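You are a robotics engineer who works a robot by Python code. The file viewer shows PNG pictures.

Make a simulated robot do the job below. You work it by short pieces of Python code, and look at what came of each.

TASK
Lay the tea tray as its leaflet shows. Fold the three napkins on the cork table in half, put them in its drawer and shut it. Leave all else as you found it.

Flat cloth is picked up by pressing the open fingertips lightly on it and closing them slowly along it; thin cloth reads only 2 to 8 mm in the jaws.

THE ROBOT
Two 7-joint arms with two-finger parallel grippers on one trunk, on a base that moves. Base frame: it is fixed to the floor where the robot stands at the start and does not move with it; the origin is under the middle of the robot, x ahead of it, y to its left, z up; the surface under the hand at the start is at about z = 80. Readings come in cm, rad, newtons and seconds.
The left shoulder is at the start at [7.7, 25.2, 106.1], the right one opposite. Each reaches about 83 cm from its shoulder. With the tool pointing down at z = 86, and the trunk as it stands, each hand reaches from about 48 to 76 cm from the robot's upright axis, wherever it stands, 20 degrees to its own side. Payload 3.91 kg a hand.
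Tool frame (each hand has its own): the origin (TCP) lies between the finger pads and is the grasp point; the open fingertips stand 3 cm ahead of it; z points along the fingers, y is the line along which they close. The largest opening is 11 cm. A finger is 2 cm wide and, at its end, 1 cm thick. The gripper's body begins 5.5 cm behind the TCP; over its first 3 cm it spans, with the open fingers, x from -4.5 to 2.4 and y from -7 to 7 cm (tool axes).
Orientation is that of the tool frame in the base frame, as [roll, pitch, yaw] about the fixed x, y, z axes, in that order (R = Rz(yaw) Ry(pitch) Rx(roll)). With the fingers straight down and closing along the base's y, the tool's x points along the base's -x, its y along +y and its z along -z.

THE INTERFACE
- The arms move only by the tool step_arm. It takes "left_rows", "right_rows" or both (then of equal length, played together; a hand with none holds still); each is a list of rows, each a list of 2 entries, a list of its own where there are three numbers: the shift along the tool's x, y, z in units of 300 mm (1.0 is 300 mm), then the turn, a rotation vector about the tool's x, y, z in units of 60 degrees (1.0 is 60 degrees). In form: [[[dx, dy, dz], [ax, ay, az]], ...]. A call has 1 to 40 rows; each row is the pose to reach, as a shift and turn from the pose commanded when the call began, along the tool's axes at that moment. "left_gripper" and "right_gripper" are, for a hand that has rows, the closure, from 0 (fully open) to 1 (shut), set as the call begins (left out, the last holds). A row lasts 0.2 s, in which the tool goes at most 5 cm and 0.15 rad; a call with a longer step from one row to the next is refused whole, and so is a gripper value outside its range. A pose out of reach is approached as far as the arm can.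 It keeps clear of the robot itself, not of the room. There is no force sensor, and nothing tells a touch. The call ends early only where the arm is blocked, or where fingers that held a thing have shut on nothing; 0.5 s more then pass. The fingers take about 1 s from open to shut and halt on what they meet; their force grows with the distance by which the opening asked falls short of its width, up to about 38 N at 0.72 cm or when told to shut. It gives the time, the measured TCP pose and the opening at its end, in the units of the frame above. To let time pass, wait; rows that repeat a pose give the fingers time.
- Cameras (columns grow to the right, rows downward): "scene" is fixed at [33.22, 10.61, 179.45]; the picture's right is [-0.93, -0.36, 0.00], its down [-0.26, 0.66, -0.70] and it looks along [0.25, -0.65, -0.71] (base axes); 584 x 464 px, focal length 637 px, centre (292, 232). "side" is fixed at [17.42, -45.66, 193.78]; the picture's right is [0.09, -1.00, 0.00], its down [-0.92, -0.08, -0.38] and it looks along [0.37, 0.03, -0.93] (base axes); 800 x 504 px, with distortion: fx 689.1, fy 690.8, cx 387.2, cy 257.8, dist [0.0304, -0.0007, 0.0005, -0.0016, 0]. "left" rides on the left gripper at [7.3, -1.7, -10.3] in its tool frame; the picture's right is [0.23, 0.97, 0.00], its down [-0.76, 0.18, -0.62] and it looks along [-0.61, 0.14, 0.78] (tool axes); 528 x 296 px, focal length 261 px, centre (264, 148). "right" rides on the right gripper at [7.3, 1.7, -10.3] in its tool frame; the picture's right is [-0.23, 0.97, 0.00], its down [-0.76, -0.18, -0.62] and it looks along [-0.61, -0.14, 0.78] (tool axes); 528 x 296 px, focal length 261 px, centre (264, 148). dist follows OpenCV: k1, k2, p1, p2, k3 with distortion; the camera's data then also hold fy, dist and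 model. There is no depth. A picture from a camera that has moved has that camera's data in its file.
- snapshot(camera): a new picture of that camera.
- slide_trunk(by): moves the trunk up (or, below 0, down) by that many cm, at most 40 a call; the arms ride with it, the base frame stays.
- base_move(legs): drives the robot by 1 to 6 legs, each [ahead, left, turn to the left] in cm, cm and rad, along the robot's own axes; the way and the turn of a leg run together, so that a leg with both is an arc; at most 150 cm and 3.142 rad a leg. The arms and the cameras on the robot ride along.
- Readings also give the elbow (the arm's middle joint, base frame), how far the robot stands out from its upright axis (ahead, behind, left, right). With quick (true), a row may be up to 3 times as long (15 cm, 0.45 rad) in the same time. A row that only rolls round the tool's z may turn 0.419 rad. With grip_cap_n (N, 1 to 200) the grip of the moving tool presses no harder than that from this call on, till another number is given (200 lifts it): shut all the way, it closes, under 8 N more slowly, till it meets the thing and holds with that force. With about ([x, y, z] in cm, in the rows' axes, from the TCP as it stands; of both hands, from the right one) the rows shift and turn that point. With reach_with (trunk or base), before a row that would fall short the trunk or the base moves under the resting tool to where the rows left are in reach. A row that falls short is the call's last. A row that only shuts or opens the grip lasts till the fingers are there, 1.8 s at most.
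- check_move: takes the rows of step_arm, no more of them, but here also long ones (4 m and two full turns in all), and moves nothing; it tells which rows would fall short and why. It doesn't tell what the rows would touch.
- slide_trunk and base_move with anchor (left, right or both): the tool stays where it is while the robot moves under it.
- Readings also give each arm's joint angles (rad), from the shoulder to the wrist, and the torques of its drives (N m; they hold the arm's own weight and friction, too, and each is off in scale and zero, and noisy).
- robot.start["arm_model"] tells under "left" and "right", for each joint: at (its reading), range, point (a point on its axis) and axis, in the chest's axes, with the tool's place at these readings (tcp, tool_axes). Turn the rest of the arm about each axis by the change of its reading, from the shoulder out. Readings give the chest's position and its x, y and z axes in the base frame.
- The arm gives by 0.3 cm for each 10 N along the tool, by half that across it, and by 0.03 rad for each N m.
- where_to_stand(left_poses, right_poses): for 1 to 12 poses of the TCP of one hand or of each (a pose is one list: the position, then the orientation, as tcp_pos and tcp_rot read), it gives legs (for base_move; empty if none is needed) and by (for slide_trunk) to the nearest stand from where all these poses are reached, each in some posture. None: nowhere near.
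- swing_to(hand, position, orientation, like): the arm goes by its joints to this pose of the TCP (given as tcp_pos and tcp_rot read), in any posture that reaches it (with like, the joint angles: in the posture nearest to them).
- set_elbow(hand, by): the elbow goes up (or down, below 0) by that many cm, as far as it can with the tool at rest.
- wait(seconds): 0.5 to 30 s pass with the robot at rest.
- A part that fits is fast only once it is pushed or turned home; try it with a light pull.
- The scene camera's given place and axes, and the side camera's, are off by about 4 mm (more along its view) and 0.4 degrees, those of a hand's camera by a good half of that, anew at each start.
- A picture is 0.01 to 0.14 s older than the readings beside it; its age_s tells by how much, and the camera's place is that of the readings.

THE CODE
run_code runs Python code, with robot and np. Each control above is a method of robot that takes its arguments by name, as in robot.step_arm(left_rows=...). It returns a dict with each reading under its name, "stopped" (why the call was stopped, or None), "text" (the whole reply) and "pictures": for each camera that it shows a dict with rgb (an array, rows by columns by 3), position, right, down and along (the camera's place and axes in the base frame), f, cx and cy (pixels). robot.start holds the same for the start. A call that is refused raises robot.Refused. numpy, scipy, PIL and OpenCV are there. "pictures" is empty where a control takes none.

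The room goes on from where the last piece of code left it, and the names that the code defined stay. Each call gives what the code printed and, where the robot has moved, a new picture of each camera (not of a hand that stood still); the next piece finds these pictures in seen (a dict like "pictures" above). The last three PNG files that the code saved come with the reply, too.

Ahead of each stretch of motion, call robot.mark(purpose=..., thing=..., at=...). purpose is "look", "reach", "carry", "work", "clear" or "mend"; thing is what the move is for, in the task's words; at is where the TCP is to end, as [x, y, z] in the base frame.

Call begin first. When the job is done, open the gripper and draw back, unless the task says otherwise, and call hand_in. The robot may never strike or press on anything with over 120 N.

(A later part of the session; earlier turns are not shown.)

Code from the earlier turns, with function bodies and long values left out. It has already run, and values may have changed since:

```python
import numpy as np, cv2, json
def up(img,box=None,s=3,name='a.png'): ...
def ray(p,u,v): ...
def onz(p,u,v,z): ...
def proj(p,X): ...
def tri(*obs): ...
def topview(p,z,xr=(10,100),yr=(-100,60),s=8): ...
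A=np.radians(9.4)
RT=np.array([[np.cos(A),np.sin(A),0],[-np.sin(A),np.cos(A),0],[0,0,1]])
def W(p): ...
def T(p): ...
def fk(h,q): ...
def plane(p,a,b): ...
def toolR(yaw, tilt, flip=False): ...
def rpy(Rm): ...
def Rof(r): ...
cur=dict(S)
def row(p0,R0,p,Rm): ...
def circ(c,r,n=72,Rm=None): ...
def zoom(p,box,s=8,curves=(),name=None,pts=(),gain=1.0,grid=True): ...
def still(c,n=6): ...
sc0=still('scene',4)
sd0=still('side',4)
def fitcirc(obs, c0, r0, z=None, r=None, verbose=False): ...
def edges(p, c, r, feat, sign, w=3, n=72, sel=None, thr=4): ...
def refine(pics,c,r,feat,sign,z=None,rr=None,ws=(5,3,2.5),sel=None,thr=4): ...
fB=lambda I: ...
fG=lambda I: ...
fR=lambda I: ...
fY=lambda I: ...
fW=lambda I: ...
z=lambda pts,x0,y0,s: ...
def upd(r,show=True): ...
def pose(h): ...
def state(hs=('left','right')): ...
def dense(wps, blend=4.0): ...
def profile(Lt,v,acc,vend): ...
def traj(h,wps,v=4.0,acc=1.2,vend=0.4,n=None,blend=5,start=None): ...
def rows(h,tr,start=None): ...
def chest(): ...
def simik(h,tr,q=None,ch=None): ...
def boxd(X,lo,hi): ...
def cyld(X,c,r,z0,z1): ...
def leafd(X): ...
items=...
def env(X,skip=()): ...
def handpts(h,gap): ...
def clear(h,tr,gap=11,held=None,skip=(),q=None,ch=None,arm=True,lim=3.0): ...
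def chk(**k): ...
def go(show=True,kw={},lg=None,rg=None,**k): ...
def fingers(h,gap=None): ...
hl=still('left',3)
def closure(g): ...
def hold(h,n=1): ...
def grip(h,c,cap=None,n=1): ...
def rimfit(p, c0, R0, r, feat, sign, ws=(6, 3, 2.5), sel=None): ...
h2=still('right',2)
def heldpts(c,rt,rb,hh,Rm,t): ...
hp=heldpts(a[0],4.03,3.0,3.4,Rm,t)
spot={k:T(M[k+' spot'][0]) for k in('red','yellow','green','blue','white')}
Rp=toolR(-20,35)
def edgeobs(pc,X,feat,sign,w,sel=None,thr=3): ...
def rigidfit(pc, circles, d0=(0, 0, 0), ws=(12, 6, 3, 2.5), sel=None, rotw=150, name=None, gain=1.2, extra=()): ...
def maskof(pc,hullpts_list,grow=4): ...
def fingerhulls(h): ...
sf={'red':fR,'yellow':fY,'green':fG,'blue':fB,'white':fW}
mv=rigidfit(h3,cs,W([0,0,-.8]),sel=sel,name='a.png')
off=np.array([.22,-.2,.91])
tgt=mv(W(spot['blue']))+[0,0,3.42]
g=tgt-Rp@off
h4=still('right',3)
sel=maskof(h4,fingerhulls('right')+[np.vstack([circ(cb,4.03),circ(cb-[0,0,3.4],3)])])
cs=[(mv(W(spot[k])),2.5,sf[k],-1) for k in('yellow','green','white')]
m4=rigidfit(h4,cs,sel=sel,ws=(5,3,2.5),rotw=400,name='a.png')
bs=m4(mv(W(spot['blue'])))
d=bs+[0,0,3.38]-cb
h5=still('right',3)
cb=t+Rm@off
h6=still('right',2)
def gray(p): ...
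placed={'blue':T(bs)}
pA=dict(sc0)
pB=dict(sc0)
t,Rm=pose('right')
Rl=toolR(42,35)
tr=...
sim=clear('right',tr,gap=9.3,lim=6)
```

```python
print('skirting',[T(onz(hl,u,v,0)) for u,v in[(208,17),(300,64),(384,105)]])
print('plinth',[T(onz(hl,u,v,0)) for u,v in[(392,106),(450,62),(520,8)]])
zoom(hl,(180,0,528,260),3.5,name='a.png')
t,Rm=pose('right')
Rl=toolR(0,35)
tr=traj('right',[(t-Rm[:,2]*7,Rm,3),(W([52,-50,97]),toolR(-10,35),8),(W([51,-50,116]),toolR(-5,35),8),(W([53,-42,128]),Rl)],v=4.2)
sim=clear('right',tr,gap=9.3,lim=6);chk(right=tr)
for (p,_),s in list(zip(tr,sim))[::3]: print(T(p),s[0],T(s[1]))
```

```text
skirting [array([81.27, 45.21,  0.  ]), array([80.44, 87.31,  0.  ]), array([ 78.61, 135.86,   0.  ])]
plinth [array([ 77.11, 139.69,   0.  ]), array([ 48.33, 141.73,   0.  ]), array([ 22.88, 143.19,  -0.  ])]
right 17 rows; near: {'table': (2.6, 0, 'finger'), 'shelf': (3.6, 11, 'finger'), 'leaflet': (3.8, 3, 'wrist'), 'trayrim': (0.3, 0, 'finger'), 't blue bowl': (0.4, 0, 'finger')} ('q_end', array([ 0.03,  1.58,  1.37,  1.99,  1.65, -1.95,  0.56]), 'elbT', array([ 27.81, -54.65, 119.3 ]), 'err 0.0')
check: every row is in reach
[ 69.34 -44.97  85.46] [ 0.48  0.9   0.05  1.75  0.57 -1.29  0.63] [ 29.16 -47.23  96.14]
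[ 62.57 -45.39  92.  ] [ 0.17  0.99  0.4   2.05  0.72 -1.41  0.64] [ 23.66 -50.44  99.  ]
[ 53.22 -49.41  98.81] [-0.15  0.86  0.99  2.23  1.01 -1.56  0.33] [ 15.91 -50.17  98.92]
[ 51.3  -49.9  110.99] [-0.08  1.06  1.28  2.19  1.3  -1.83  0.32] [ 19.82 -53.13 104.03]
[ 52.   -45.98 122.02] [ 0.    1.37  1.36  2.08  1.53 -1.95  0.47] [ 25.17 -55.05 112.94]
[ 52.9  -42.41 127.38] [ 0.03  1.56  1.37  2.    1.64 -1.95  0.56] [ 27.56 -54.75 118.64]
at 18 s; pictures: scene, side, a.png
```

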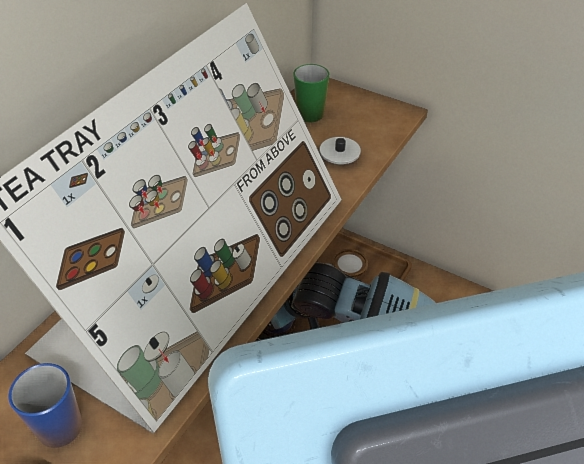

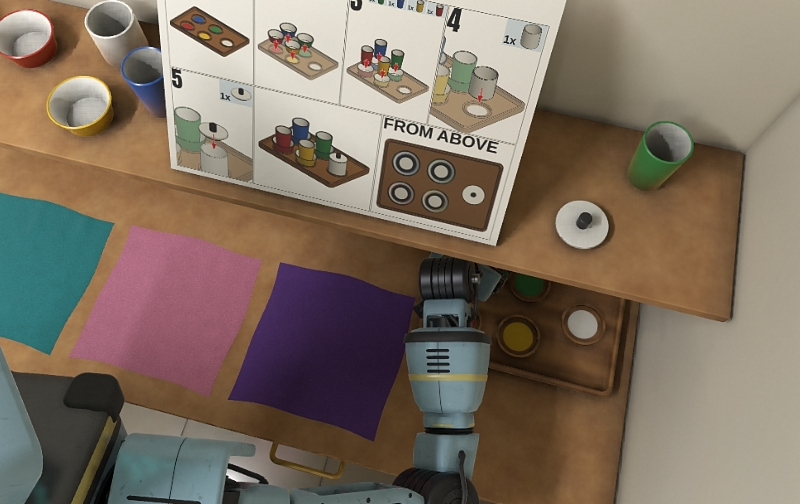

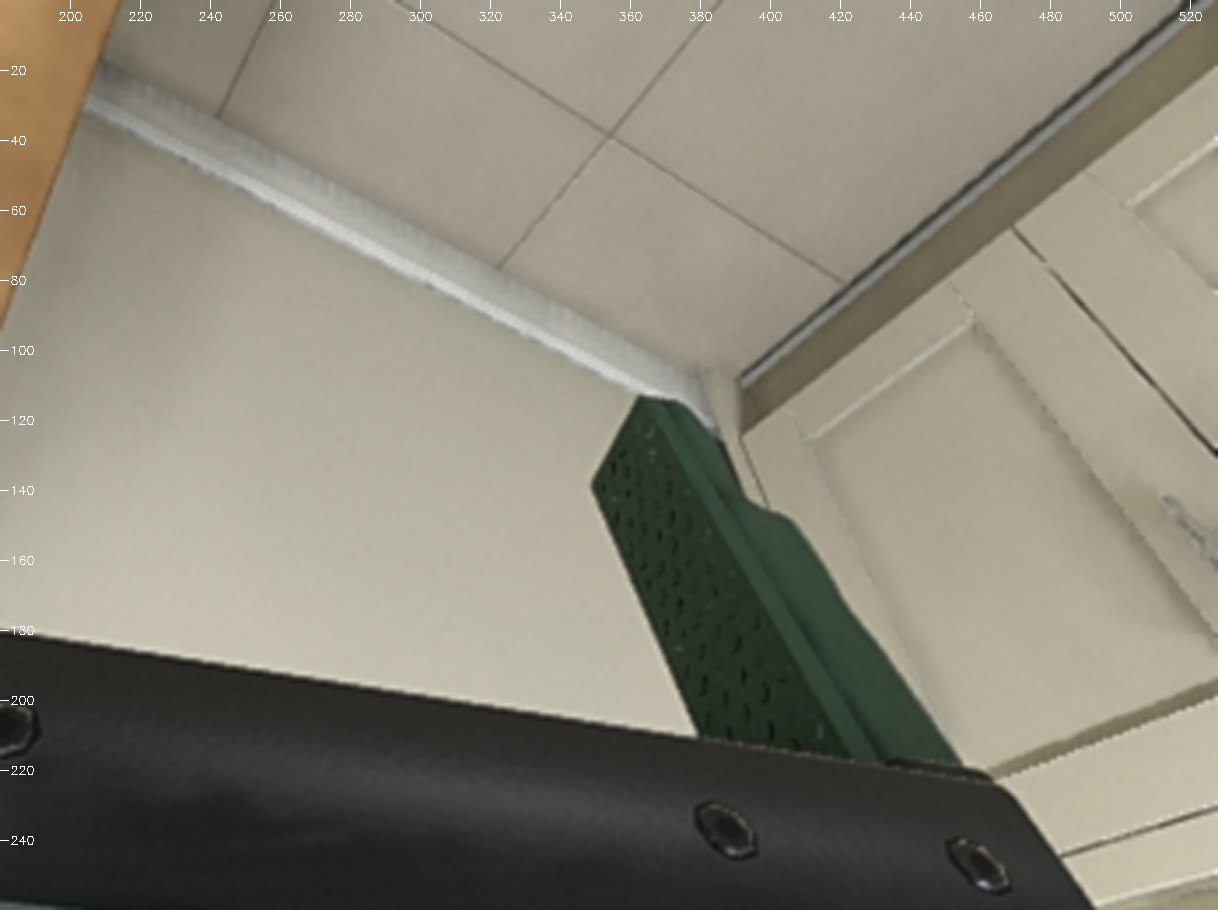

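```python
def baseT():
    b=cur['robot x, y, heading'];return T([b[0],b[1],0])[:2],b[2]+A
def basego(u,v,head=None):
    (bu,bv),hd=baseT();dth=0 if head is None else np.radians(head)-hd
    d=np.array([u-bu,v-bv]);a=-(hd+dth/2);d=np.array([[np.cos(a),-np.sin(a)],[np.sin(a),np.cos(a)]])@d
    if abs(dth)>1e-3: d=d*(dth/2)/np.sin(dth/2)
    r=upd(robot.base_move(legs=[[float(d[0]),float(d[1]),float(dth)]]));state();return r
Rl=toolR(28,35)
tr=traj('right',[(t-Rm[:,2]*6.5,Rm,3),(W([52,-49,96]),toolR(-10,35),7),(W([50.5,-48,116]),toolR(8,35),8),(W([54,-36,128]),Rl)],v=4.2)
sim=clear('right',tr,gap=9.3,lim=6);chk(right=tr);print([round(s[0][5],2) for s in sim])
```

```text
right 18 rows; near: {'table': (2.6, 0, 'finger'), 'shelf': (3.1, 11, 'finger'), 'leaflet': (4.2, 3, 'wrist'), 'trayrim': (0.2, 0, 'finger'), 't blue bowl': (0.4, 0, 'finger')} ('q_end', array([-0.01,  1.63,  1.35,  1.96,  1.9 , -1.78,  0.24]), 'elbT', array([ 28.58, -54.33, 120.57]), 'err 0.0')
check: every row is in reach
[np.float64(-1.29), np.float64(-1.33), np.float64(-1.39), np.float64(-1.4), np.float64(-1.41), np.float64(-1.45), np.float64(-1.52), np.float64(-1.61), np.float64(-1.7), np.float64(-1.78), np.float64(-1.84), np.float64(-1.87), np.float64(-1.87), np.float64(-1.84), np.float64(-1.82), np.float64(-1.8), np.float64(-1.79), np.float64(-1.78)]
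at 18 s; pictures: scene, side
```

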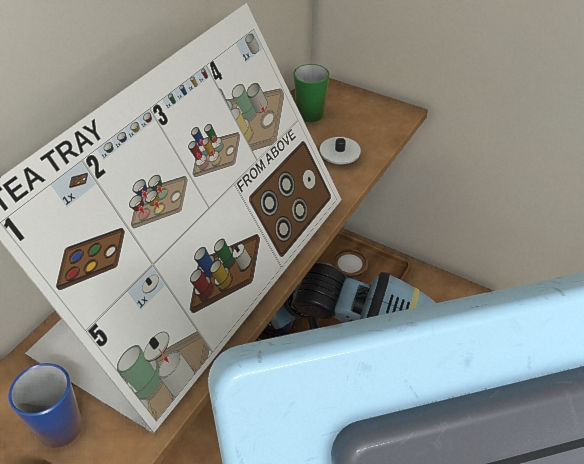

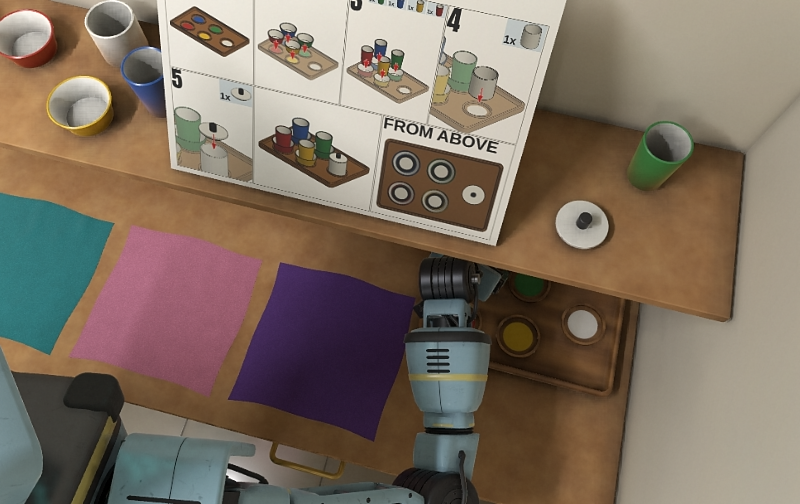

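```python
robot.mark(purpose='reach',thing='green bowl',at=list(W([49,14,128])))
go(right=tr)
basego(6.5,52)
h7=still('right',3);zoom(h7,(0,0,528,296),2.5,name='a.png');
```

```text
right joints allow a turn about the tool's z of : [2.618, -3.142]
right miss [0.13 0.25 0.1 ] 0.005 rad
right T [ 54.13 -35.75 128.1 ] tilt 34.7 yaw(y-axis) 28.0 gap 9.29 q [-0.    1.64  1.33  1.96  1.9  -1.78  0.24] elbowT [ 28.75 -54.24 120.92]
baseT [11.25  1.95] headT 9.3 chestT [ 14.7    2.42 117.26] bow 24.0 [-42.6, 8.8] [40.0, 28.0, 65.0, 65.0] t 22.2
left T [ 35.55 101.09  95.08] tilt 10.3 yaw(y-axis) 15.1 gap 10.99 q [ 1.76  1.65 -1.44  2.21  1.41 -1.34  0.69] elbowT [  3.03 109.58 116.72]
right T [ 49.44  13.02 128.11] tilt 34.7 yaw(y-axis) 27.8 gap 9.29 q [-0.    1.64  1.33  1.95  1.9  -1.78  0.24] elbowT [ 24.01  -5.36 120.89]
baseT [ 6.25 51.14] headT 9.0 chestT [ 10.12  51.36 117.25] bow 24.0 [-42.5, 8.9] [40.0, 28.0, 65.0, 65.0] t 27.3
at 27 s; pictures: scene, right, left, side, a.png
```

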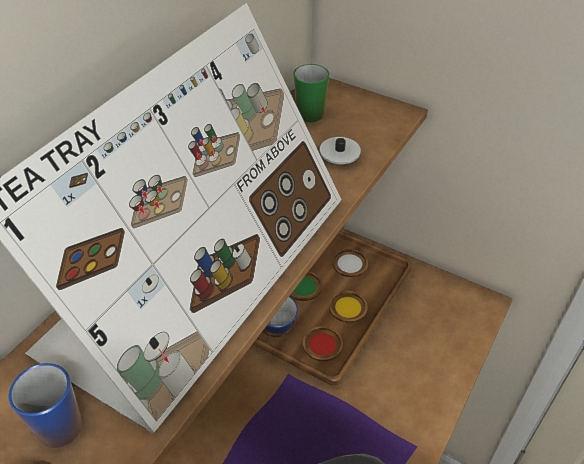

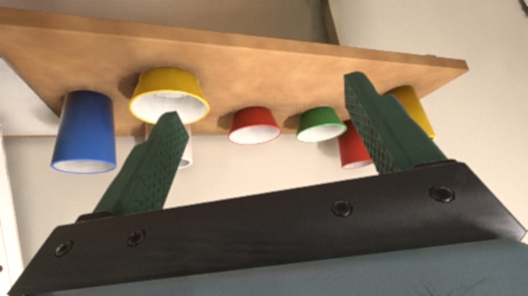

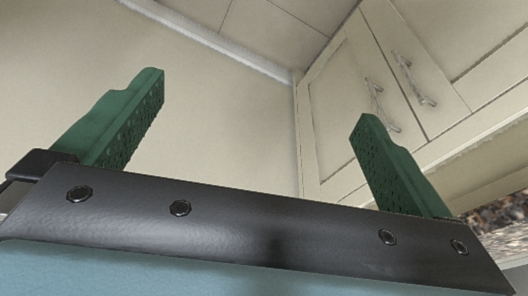

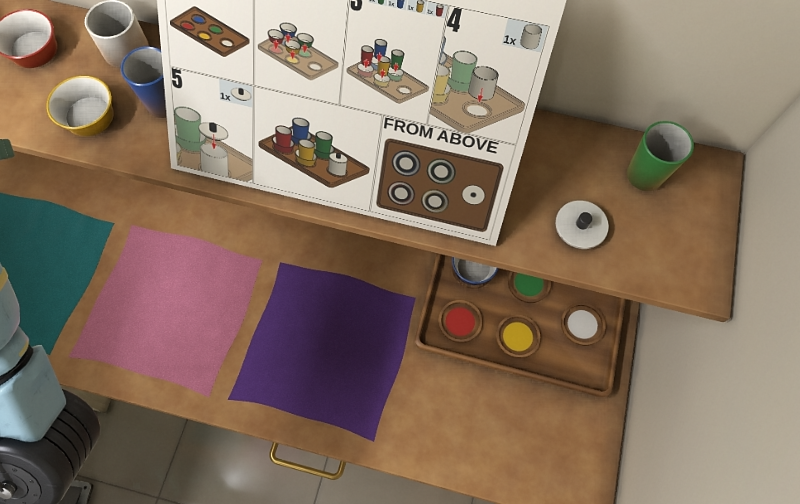

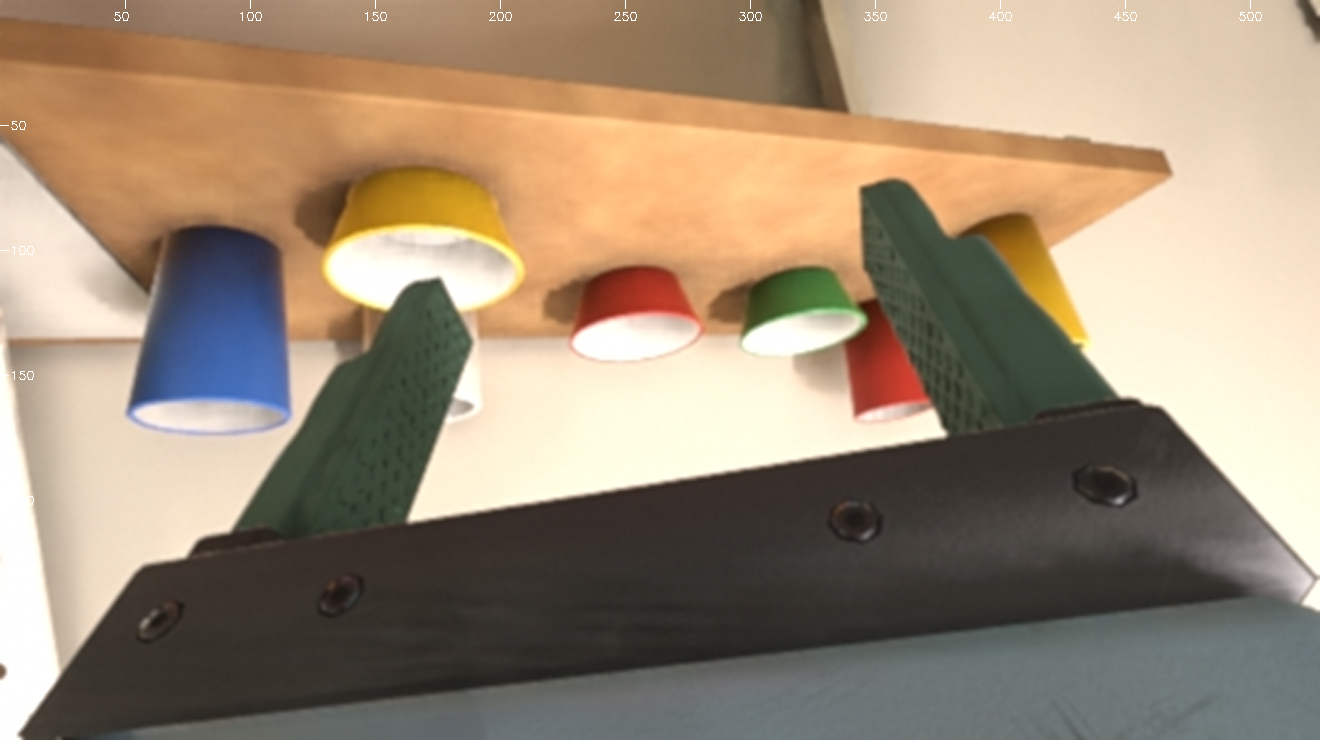

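```python
est={}
for k,(u,v),zz in[('blue cup',(83.5,166.5),123.6),('yellow bowl',(169.5,107.5),119.15),('red bowl',(254.5,134.3),119.15),('green bowl',(321.5,133),119.15)]:
    est[k]=onz(h7,u,v,zz);print(k,T(est[k]))
for k,r in[('yellow bowl',3.76),('red bowl',3.76),('green bowl',3.76),('blue cup',2.55)]:
    a=refine([h7],est[k],r,fW,-1,rr=r,ws=(3,2.5,2),sel=maskof(h7,fingerhulls('right'),2));print(k,T(a[0]),a[2:]);est[k]=a[0]
print('red cup',T(onz(h7,358,164,123.6)),T(onz(h7,340,122,115.7)),'yellow cup base',T(onz(h7,403,85.5,115.7)),T(onz(h7,413,88,115.7)),'top edge',T(onz(h7,435,137,123.6)),'shelf corner',T(onz(h7,468.5,69,115.7)))
cur_c=[circ(est[k],3.76) for k in('yellow bowl','red bowl','green bowl')]+[circ(est[k]-[0,0,3.4],3) for k in('yellow bowl','red bowl','green bowl')]
for c in([75,40,115.7],[63,40,115.7]): cur_c+=[circ(W(c),2.3),circ(W(c)+[0,0,8],2.8)]
zoom(h7,(210,50,480,190),5,cur_c,name='a.png');
```

```text
blue cup [ 69.37  -0.49 123.6 ]
yellow bowl [ 64.01   8.39 119.15]
red bowl [ 71.89  19.72 119.15]
green bowl [ 71.65  30.63 119.15]
yellow bowl [ 64.04   8.56 119.33] (0.04445228679635054, [49])
red bowl [ 72.58  19.95 119.03] (0.028984988183798837, [72])
green bowl [ 70.76  30.02 119.58] (0.02856177620392279, [72])
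blue cup [ 68.34  -0.02 123.89] (0.023928674712413486, [72])
red cup [ 75.29  38.95 123.6 ] [ 75.07  37.1  115.7 ] yellow cup base [ 62.58  39.36 115.7 ] [ 63.05  41.68 115.7 ] top edge [ 62.27  41.63 123.6 ] shelf corner [ 57.94  45.87 115.7 ]
at 27 s; pictures: a.png
```

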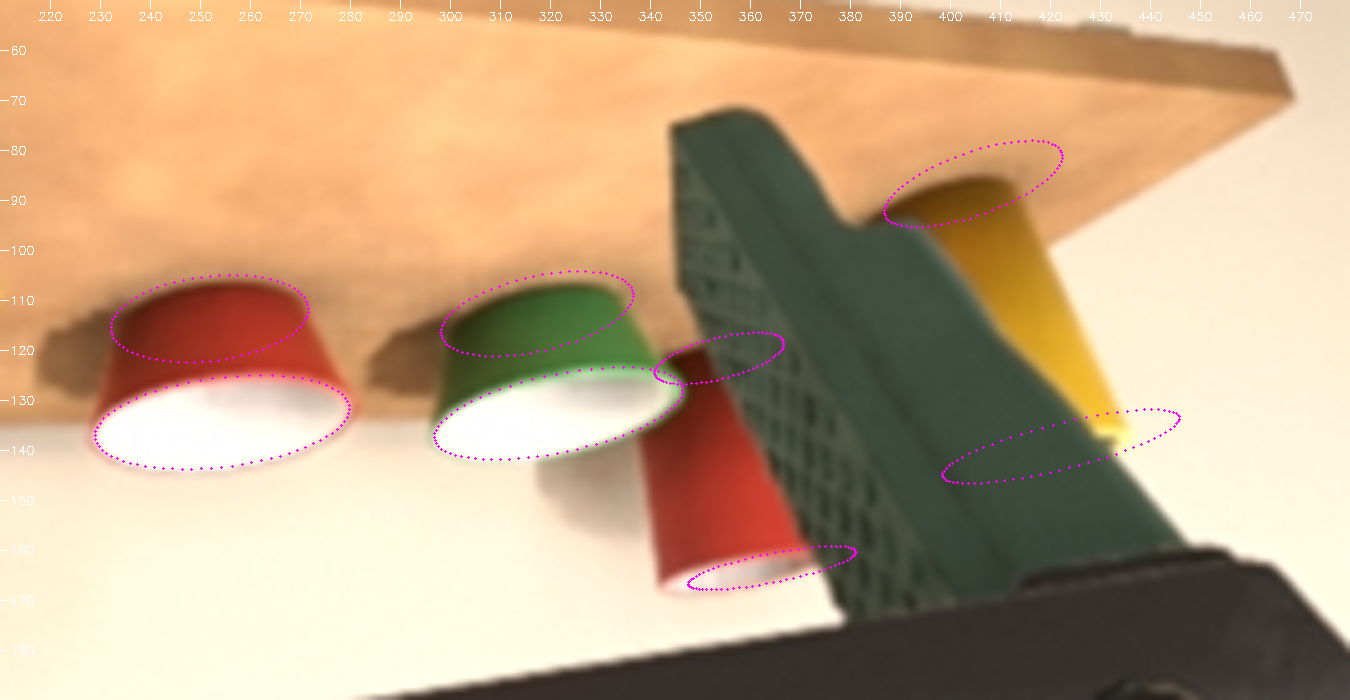

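```python
items.update({'green bowl':([71.6,30.6],4.03,116,119.6),'red bowl':([72.1,19.8],4.03,116,119.6),'red cup':([75.3,39],2.85,116,124),'yellow cup':([64.8,40.3],2.85,116,124),'yellow bowl':([64.05,8.45],4.03,116,119.6),'blue cup':([69.1,-.3],2.85,116,124),'pot':([75,7.2],3.0,116,123)})
def scan(c,skip,gap,heads,tilt=35,ahead=1.0,n=3):
    hp=handpts('right',gap)
    for hd in heads:
        Rm=toolR(hd,tilt);best={}
        for back in(0,2,4,7):
            X=(W(c)-Rm[:,2]*(ahead+back)+hp[:,:3]@Rm.T)@RT
            for k,d in env(X,skip).items(): best[k]=min(best.get(k,99),round(float((d-hp[:,3]).min()),1))
        print(hd,sorted(best.items(),key=lambda x:x[1])[:n])
scan([71.6,30.6,119.5],('green bowl','shelf'),9.8,range(-10,70,10))
for hd in(30,40):
    Rg=toolR(hd,35);g=W([71.6,30.6,119.15])-Rg[:,2]
    tr=traj('right',[(g-Rg[:,2]*9,Rg),(g,Rg)]);clear('right',tr,gap=9.8,skip=('green bowl',));chk(right=tr)
```

```text
-10 [('red cup', 0.1), ('yellow cup', 0.2), ('red bowl', 0.6)]
0 [('yellow cup', 0.1), ('red cup', 0.2), ('red bowl', 0.5)]
10 [('red bowl', 0.2), ('red cup', 0.7), ('yellow cup', 0.9)]
20 [('red bowl', 0.3), ('red cup', 1.6), ('yellow cup', 1.8)]
30 [('red bowl', 0.7), ('yellow cup', 2.5), ('red cup', 2.6)]
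40 [('red bowl', 1.4), ('yellow cup', 2.5), ('red cup', 3.5)]
50 [('red bowl', 2.2), ('yellow cup', 2.7), ('wallB', 3.6)]
60 [('yellow cup', 2.9), ('red bowl', 3.1), ('wallB', 3.3)]
right 12 rows; near: {'shelf': (0.8, 11, 'finger'), 'red bowl': (0.5, 11, 'finger'), 'red cup': (2.6, 11, 'finger'), 'yellow cup': (2.5, 11, 'finger')} ('q_end', array([-0.47,  2.24,  1.17,  1.57,  1.82, -1.13,  0.28]), 'elbT', array([ 38.14,   5.69, 129.85]), 'err 0.0')
check: every row is in reach
right 12 rows; near: {'shelf': (0.8, 11, 'finger'), 'red bowl': (1.2, 10, 'finger'), 'yellow cup': (2.5, 11, 'finger')} ('q_end', array([-0.5 ,  2.23,  1.19,  1.51,  1.94, -1.13,  0.02]), 'elbT', array([ 38.31,   5.52, 129.28]), 'err 0.0')
check: every row is in reach
at 27 s; pictures: scene, side
```

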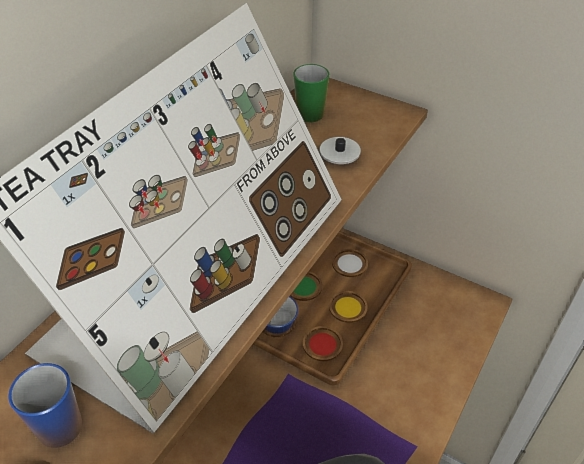

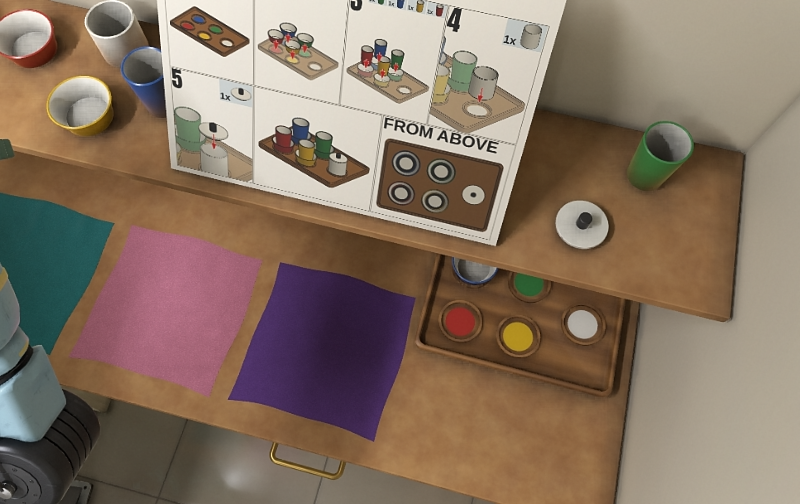

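```python
Rg=toolR(48,35);c0=W([71.6,30.6,119.15]);g=c0-Rg[:,2]
tr=traj('right',[(g-Rg[:,2]*7,Rg)]);clear('right',tr,gap=9.8,skip=());chk(right=tr)
robot.mark(purpose='reach',thing='green bowl',at=list(g))
go(right=tr,rg=closure(9.9))
h8=still('right',3)
sel=maskof(h8,fingerhulls('right'),2)
a=refine([h8],c0,3.76,fG,1,rr=3.76,ws=(10,5,3),sel=sel);print('G',T(a[0]),a[2:])
b=refine([h8],a[0],3.76,fW,-1,rr=3.76,ws=(4,3),sel=sel);print('W',T(b[0]),b[2:])
zoom(h8,(0,0,528,296),2.5,[circ(b[0],3.76),circ(b[0]-[0,0,3.3],2.98)]+[circ(W([*items[k][0],zz]),r) for k in('red cup','yellow cup') for zz,r in((115.7,2.3),(123.6,2.8))],name='a.png');
```

```text
right 10 rows; near: {} ('q_end', array([-0.41,  2.19,  1.23,  1.44,  2.07, -1.3 , -0.2 ]), 'elbT', array([ 36.47,   4.31, 130.26]), 'err 0.0')
check: every row is in reach
   right joints allow a turn about the tool's z of : [3.665, -2.793]
right miss [-0.03  0.   -0.04] 0.003 rad
right T [ 68.5   27.19 125.66] tilt 35.0 yaw(y-axis) 48.1 gap 9.89 q [-0.41  2.19  1.23  1.44  2.07 -1.3  -0.2 ] elbowT [ 36.4    4.3  130.29]
baseT [ 6.24 51.15] headT 9.0 chestT [ 10.1   51.36 117.27] bow 24.0 [-42.5, 8.9] [63.0, 28.0, 65.0, 58.0] t 29.6
G [ 72.41  30.66 118.8 ] (0.014876329215847185, [71])
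W [ 72.35  30.58 118.9 ] (0.03766912669816342, [69])
at 30 s; pictures: scene, right, side, a.png
```

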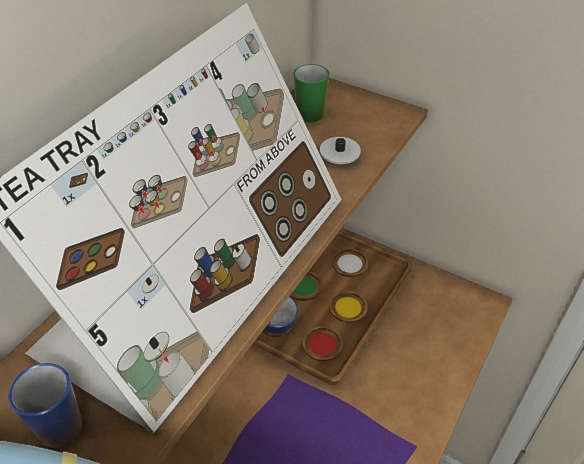

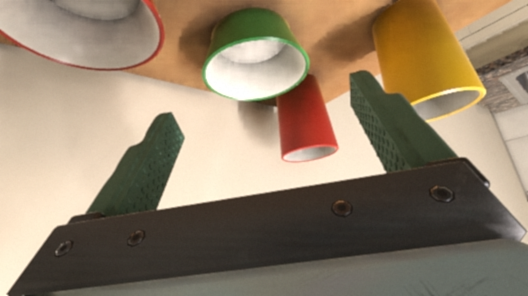

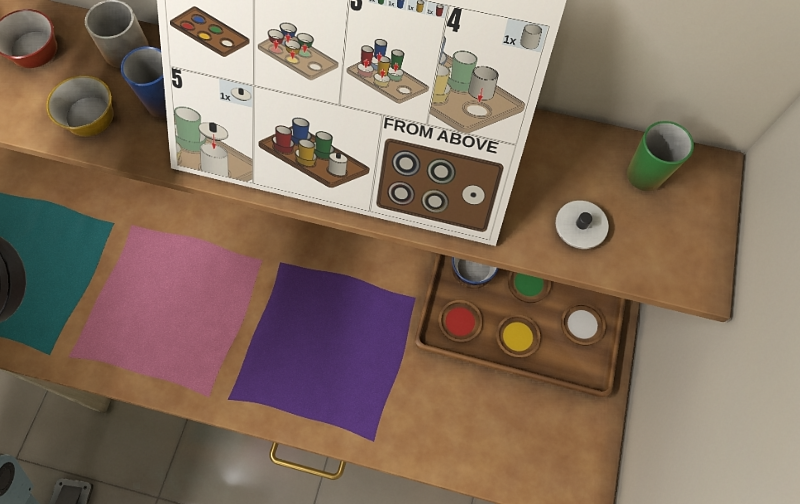

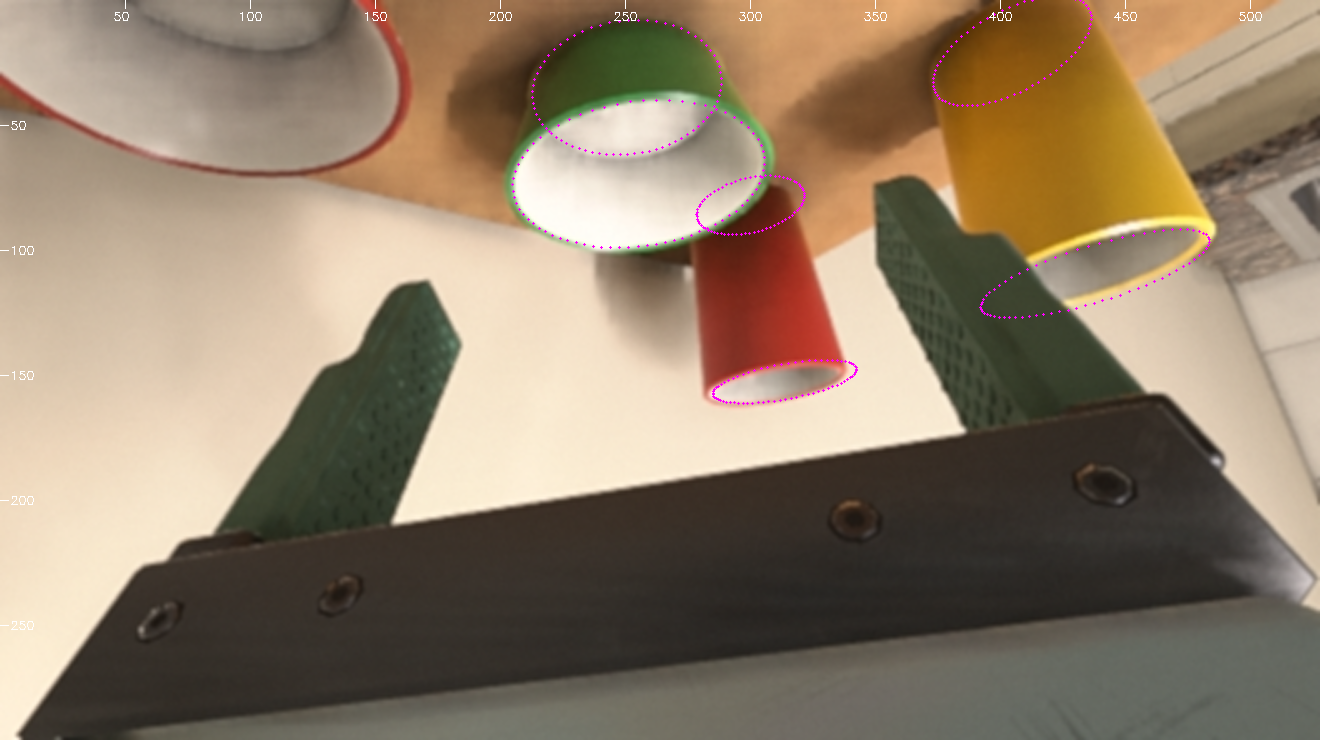

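```python
c0=a[0];g=c0-Rg@np.array([0.05,-.2,.95])
items['green bowl']=(T(c0)[:2],4.03,116,119.6);items['red cup']=([75.9,39.2],2.85,116,124);items['yellow cup']=([64.7,40.2],2.85,116,124);items['red bowl']=([72.7,19.8],4.03,116,119.4)
tr=traj('right',[(g-Rg[:,2]*3.5,Rg),(g,Rg)],v=2.2);clear('right',tr,gap=9.9);chk(right=tr)
go(right=tr);grip('right',1.0,cap=15)
h9=still('right',3);t,Rm=pose('right')
a=rimfit(h9,c0,None,3.76,fG,1);print(a,T(a[0]),'in tool',Rm.T@(a[0]-t))
b=rimfit(h9,c0,None,3.76,fW,-1);print(b,T(b[0]),'in tool',Rm.T@(b[0]-t))
cb=t+Rm@off
zoom(h9,(170,0,360,160),6,[circ(a[0],3.76),circ(a[0]-[0,0,3.3],2.95)],name='a.png',gain=1.2);
```

```text
right 6 rows; near: {'shelf': (0.5, 5, 'finger'), 'red bowl': (2.0, 5, 'finger'), 'green bowl': (0.7, 3, 'finger'), 'yellow cup': (2.7, 5, 'finger')} ('q_end', array([-0.54,  2.25,  1.2 ,  1.43,  2.04, -1.14, -0.2 ]), 'elbT', array([ 39.09,   6.15, 128.9 ]), 'err 0.0')
check: every row is in reach
   right joints allow a turn about the tool's z of : [3.491, -2.793]
right miss [-0.05  0.05  0.02] 0.003 rad
right T [ 71.87  30.47 119.63] tilt 35.0 yaw(y-axis) 48.1 gap 9.89 q [-0.53  2.25  1.19  1.43  2.04 -1.14 -0.2 ] elbowT [ 39.03   6.16 129.  ]
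baseT [ 6.24 51.15] headT 9.0 chestT [ 10.11  51.36 117.27] bow 24.0 [-42.5, 8.9] [67.0, 28.0, 65.0, 56.0] t 31.1
gap 7.78 None
(array([ 76.28,  18.36, 118.89]), array([-0.13,  0.31]), 0.14615267868862686, 70) [ 72.25  30.57 118.89] in tool [ 0.13 -0.12  0.78]
(array([ 76.33,  18.41, 118.88]), array([-0.16, -0.05]), 0.2200450612525065, 66) [ 72.3   30.63 118.88] in tool [ 0.08 -0.12  0.83]
at 32 s; pictures: scene, right, side, a.png
```

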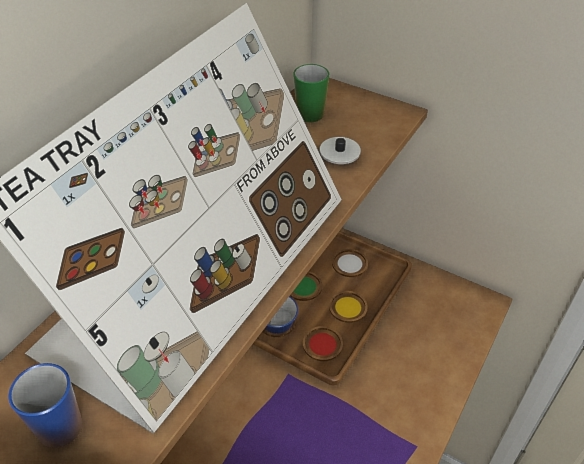

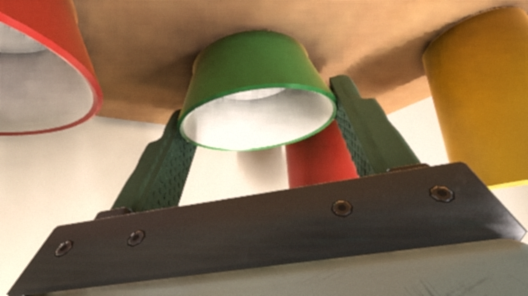

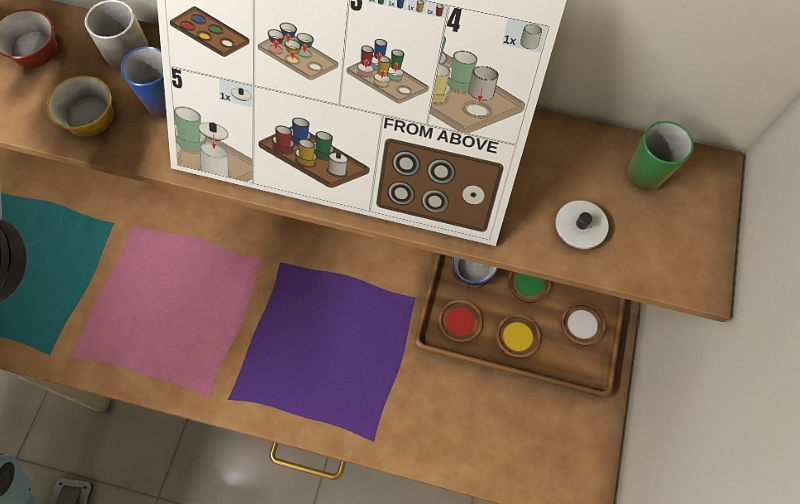

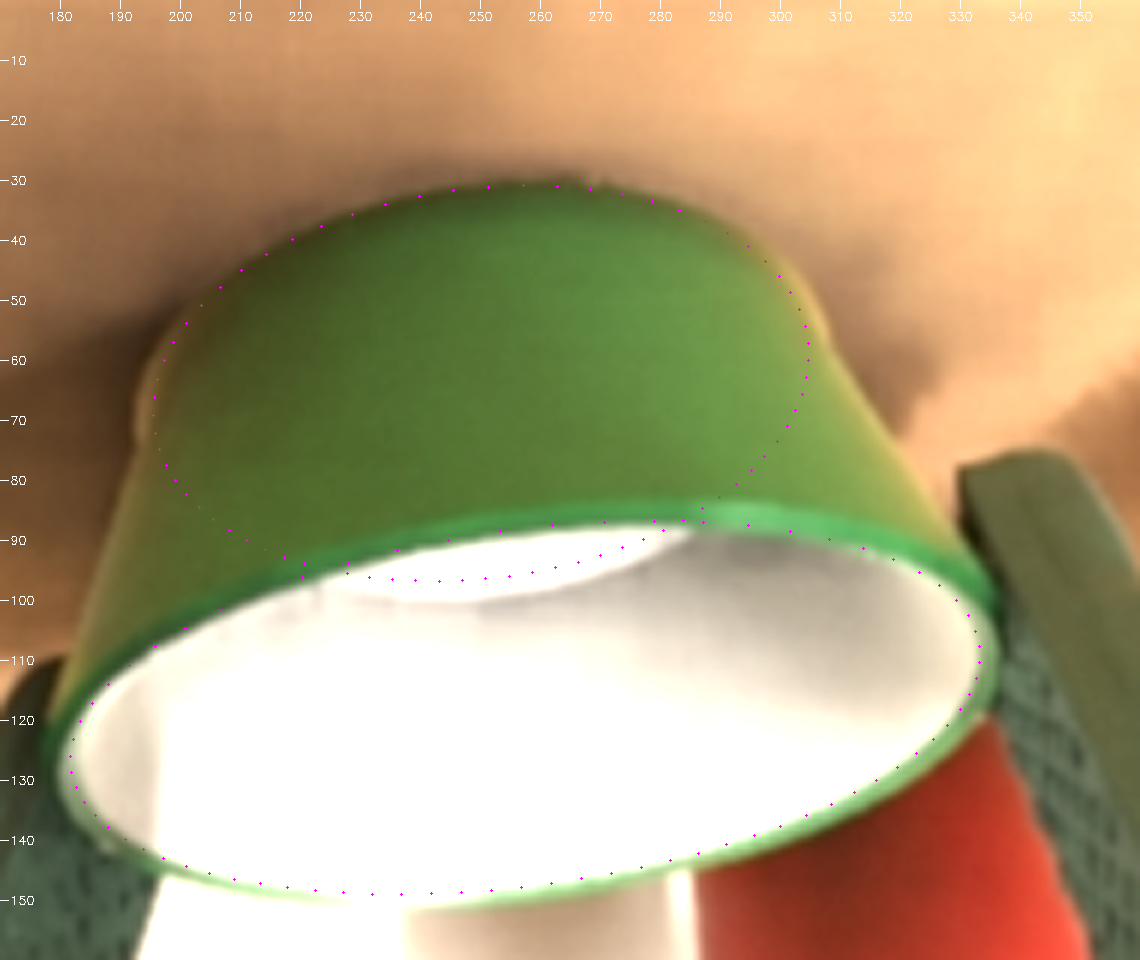

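```python
def camR(p): return np.array([p['right'],p['down'],p['along']]).T
def tocam(p,X): return (np.array(X)-p['position'])@camR(p)
def fromcam(p,x): return np.array(x)@camR(p).T+p['position']
cb=(a[0]+b[0])/2;objc=tocam(h9,cb);print(objc,tocam(h2,rimfit(h2,W([64,-66.6,119.1]),None,3.76,fW,-1)[0]))
hp=heldpts(cb,4.03,3,3.4,Rm,t);del items['green bowl']
spotA={k:T(m4(mv(W(spot[k])))) for k in spot};print(spotA)
tr=traj('right',[(t+W([-.3,0,2.5]),Rg,2),(W([60,26,123.5]),toolR(35,35),6),(W([49,16,123.5]),toolR(5,35))],v=3.8)
clear('right',tr,gap=8,held=hp,lim=4);chk(right=tr)
scan([70.2,-55.5,83.9],('table',),9.2,range(-60,-20,10))
```

```text
[-0.26 -1.13 13.37] [-0.23 -1.28 13.42]
{'red': array([ 60.2 , -45.51,  80.36]), 'yellow': array([ 60.18, -55.53,  80.47]), 'green': array([ 70.21, -55.5 ,  80.47]), 'blue': array([ 70.22, -45.47,  80.35]), 'white': array([ 65.17, -65.69,  80.58])}
right 12 rows; near: {'shelf': (0.4, 0, 'held'), 'wallB': (3.6, 0, 'body'), 'red bowl': (2.1, 2, 'finger'), 'red cup': (2.6, 0, 'held'), 'yellow cup': (3.2, 2, 'finger')} ('q_end', array([ 0.08,  1.64,  1.17,  2.22,  1.71, -1.75,  0.78]), 'elbT', array([ 23.96,  -5.37, 120.77]), 'err 0.0')
check: every row is in reach
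-60 [('t blue bowl', 2.8), ('shelf', 3.2), ('wallB', 4.8)]
-50 [('t blue bowl', 1.9), ('shelf', 3.2), ('leaflet', 5.0)]
-40 [('t blue bowl', 1.1), ('shelf', 3.2), ('leaflet', 5.0)]
-30 [('t blue bowl', 0.5), ('shelf', 3.3), ('leaflet', 5.0)]
at 32 s; pictures: scene, side
```

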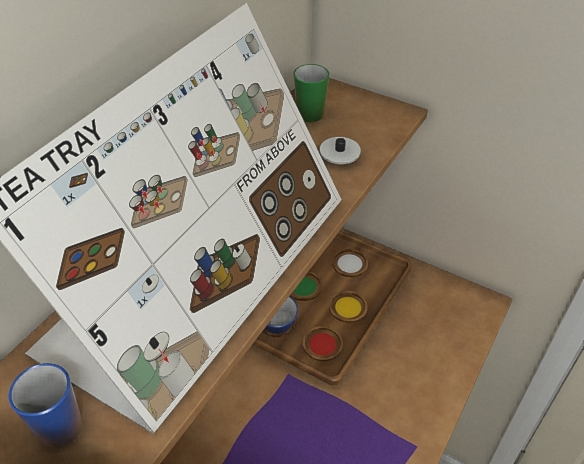

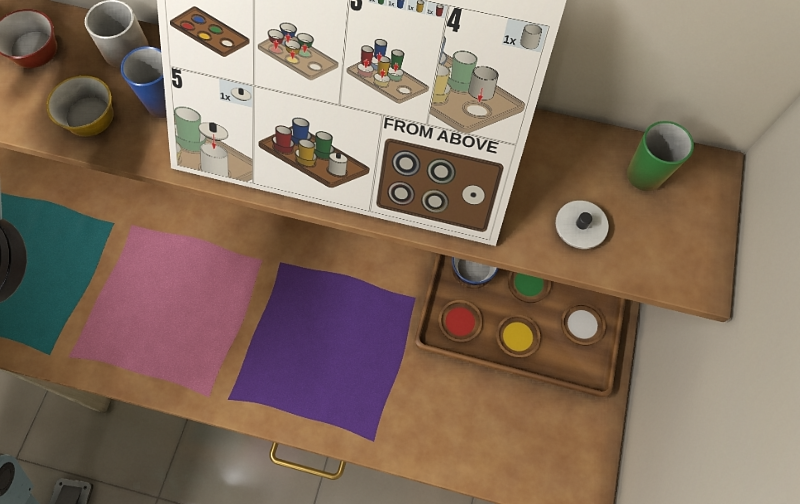

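```python
tr=traj('right',[(t+W([-.3,0,2.8]),Rg,2),(W([60,25.5,123.8]),toolR(37,35),6),(W([49,14,123]),toolR(15,35),6),(W([49.5,2,100]),toolR(-20,35))],v=3.8)
sim=clear('right',tr,gap=8,held=hp,lim=4);chk(right=tr);print(np.array([s[0][[3,5]] for s in sim]).T)
ok=robot.check_move(right_rows=rows('right',tr))['text'].startswith('every')
if ok:
    robot.mark(purpose='carry',thing='green bowl',at=list(W([69.8,-55.1,84.7])))
    go(right=tr);basego(6.5,1)
```

```text
right 18 rows; near: {'shelf': (0.5, 0, 'held'), 'wallB': (3.6, 0, 'body'), 'red bowl': (2.0, 2, 'finger'), 'red cup': (2.6, 0, 'held'), 'yellow cup': (3.3, 1, 'finger')} ('q_end', array([-0.21,  1.  ,  0.94,  2.31,  0.94, -1.57,  0.69]), 'elbT', array([ 12.83,  -3.41, 102.48]), 'err 0.0')
check: every row is in reach
[[ 1.41  1.43  1.58  1.72  1.85  1.95  2.03  2.1   2.17  2.23  2.28  2.32  2.34  2.35  2.34  2.33  2.32  2.31]
 [-1.16 -1.19 -1.2  -1.24 -1.29 -1.37 -1.46 -1.57 -1.68 -1.74 -1.75 -1.74 -1.72 -1.68 -1.64 -1.61 -1.58 -1.57]]
   right joints allow a turn about the tool's z of : [2.618, -3.84]
right miss [-0.12 -0.03  0.09] 0.004 rad
right T [ 49.38   1.97 100.09] tilt 34.9 yaw(y-axis) -20.0 gap 7.75 q [-0.27  1.02  0.97  2.31  0.96 -1.54  0.71] elbowT [ 12.5   -3.9  103.61]
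baseT [ 6.24 51.15] headT 9.0 chestT [ 10.11  51.35 117.21] bow 24.1 [-42.5, 8.9] [40.0, 28.0, 65.0, 62.0] t 36.4
left T [36.01 50.06 95.11] tilt 10.3 yaw(y-axis) 15.1 gap 10.99 q [ 1.76  1.65 -1.44  2.21  1.41 -1.34  0.69] elbowT [  3.47  58.55 116.7 ]
right T [ 49.85 -49.05 100.12] tilt 34.9 yaw(y-axis) -20.0 gap 7.75 q [-0.27  1.02  0.98  2.31  0.96 -1.55  0.71] elbowT [ 12.94 -54.92 103.6 ]
baseT [ 6.76 -0.37] headT 9.3 chestT [ 10.57   0.31 117.22] bow 24.0 [-42.5, 8.9] [40.0, 28.0, 65.0, 62.0] t 41.3
at 41 s; pictures: scene, right, left, side
```

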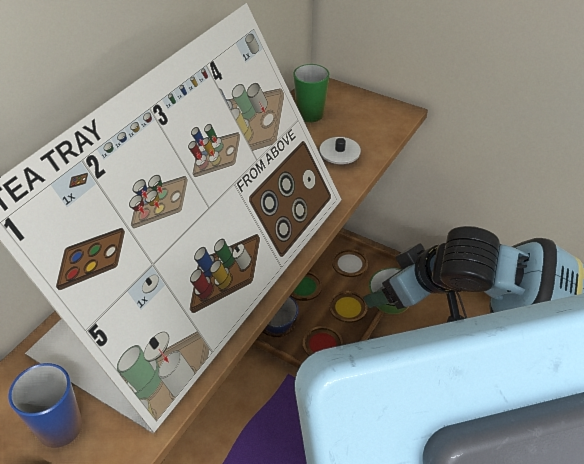

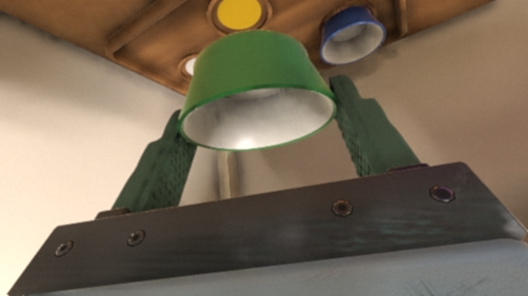

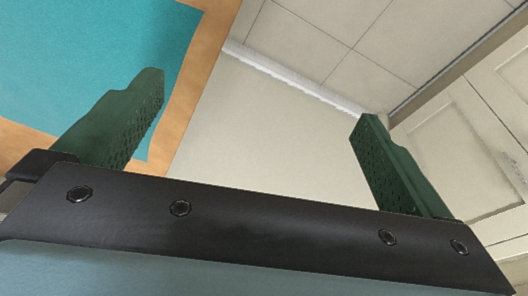

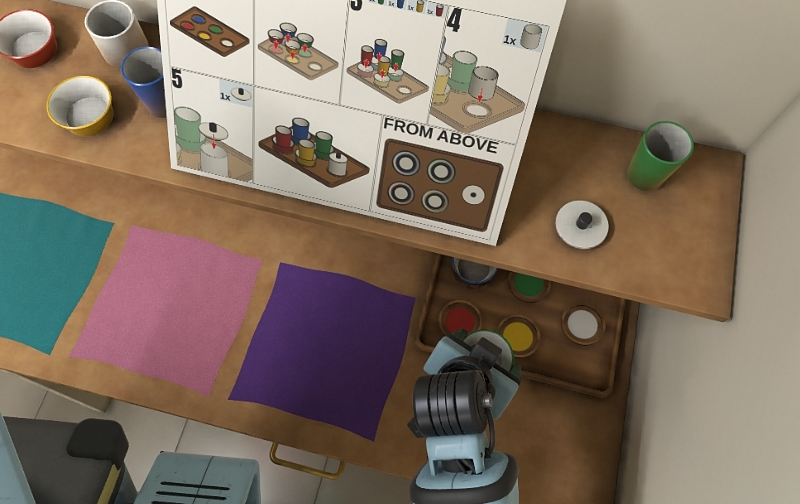

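```python
Rp=toolR(-50,35);offg=np.array([.1,-.15,.82])
g=W(spotA['green']+[0,0,3.35])-Rp@offg
tr=traj('right',[(g+W([-11,-1,6.5]),toolR(-42,35),6),(g+W([-.5,-.3,5.0]),Rp,3.5),(g+[0,0,1.5],Rp)],v=3.5)
sim=clear('right',tr,gap=8,held=hp,lim=5);chk(right=tr)
go(right=tr)
hA=still('right',3)
def heldmask(pc,h,cb,rt=4.03,rb=3.1,hh=3.4,grow=3): return maskof(pc,fingerhulls(h)+[np.vstack([circ(cb,rt),circ(cb-[0,0,hh],rb)])],grow)
cb=fromcam(hA,objc)
zoom(hA,(0,0,528,296),2.5,[circ(W(s),2.5) for s in spotA.values()]+[circ(cb,3.76),circ(W(placed['blue'])+[0,0,3.35],3.76),circ(W(spotA['green'])+[0,0,.45],3.25)],name='a.png',gain=1.2);
```

```text
right 11 rows; near: {'table': (2.1, 10, 'held'), 'shelf': (-0.4, 8, 'forearm'), 'leaflet': (0.2, 7, 'forearm'), 't blue bowl': (2.4, 10, 'held')} ('q_end', array([-0.76,  2.14,  0.39,  1.34,  1.21, -0.71,  1.69]), 'elbT', array([ 39.15, -48.31, 121.05]), 'err 0.0')
check: every row is in reach
STOPPED: stopped in row 9 (right hand): the arm was blocked; the commanded pose is now the measured one
   right joints allow a turn about the tool's z of : [1.396, -5.061]
   stopped in row 9 (right hand) : the arm was blocked; the commanded pose is now the measured one
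right miss [-4.41 -0.52  3.73] 0.030 rad
right T [ 65.67 -55.62  89.77] tilt 34.7 yaw(y-axis) -48.3 gap 7.75 q [-0.47  1.96  0.28  1.58  1.09 -0.84  1.65] elbowT [ 33.28 -52.38 122.58]
baseT [ 6.76 -0.36] headT 9.3 chestT [ 10.61   0.37 117.24] bow 24.0 [-42.5, 8.9] [55.0, 28.0, 65.0, 69.0] t 44.5
at 44 s; pictures: scene, right, side, a.png
```

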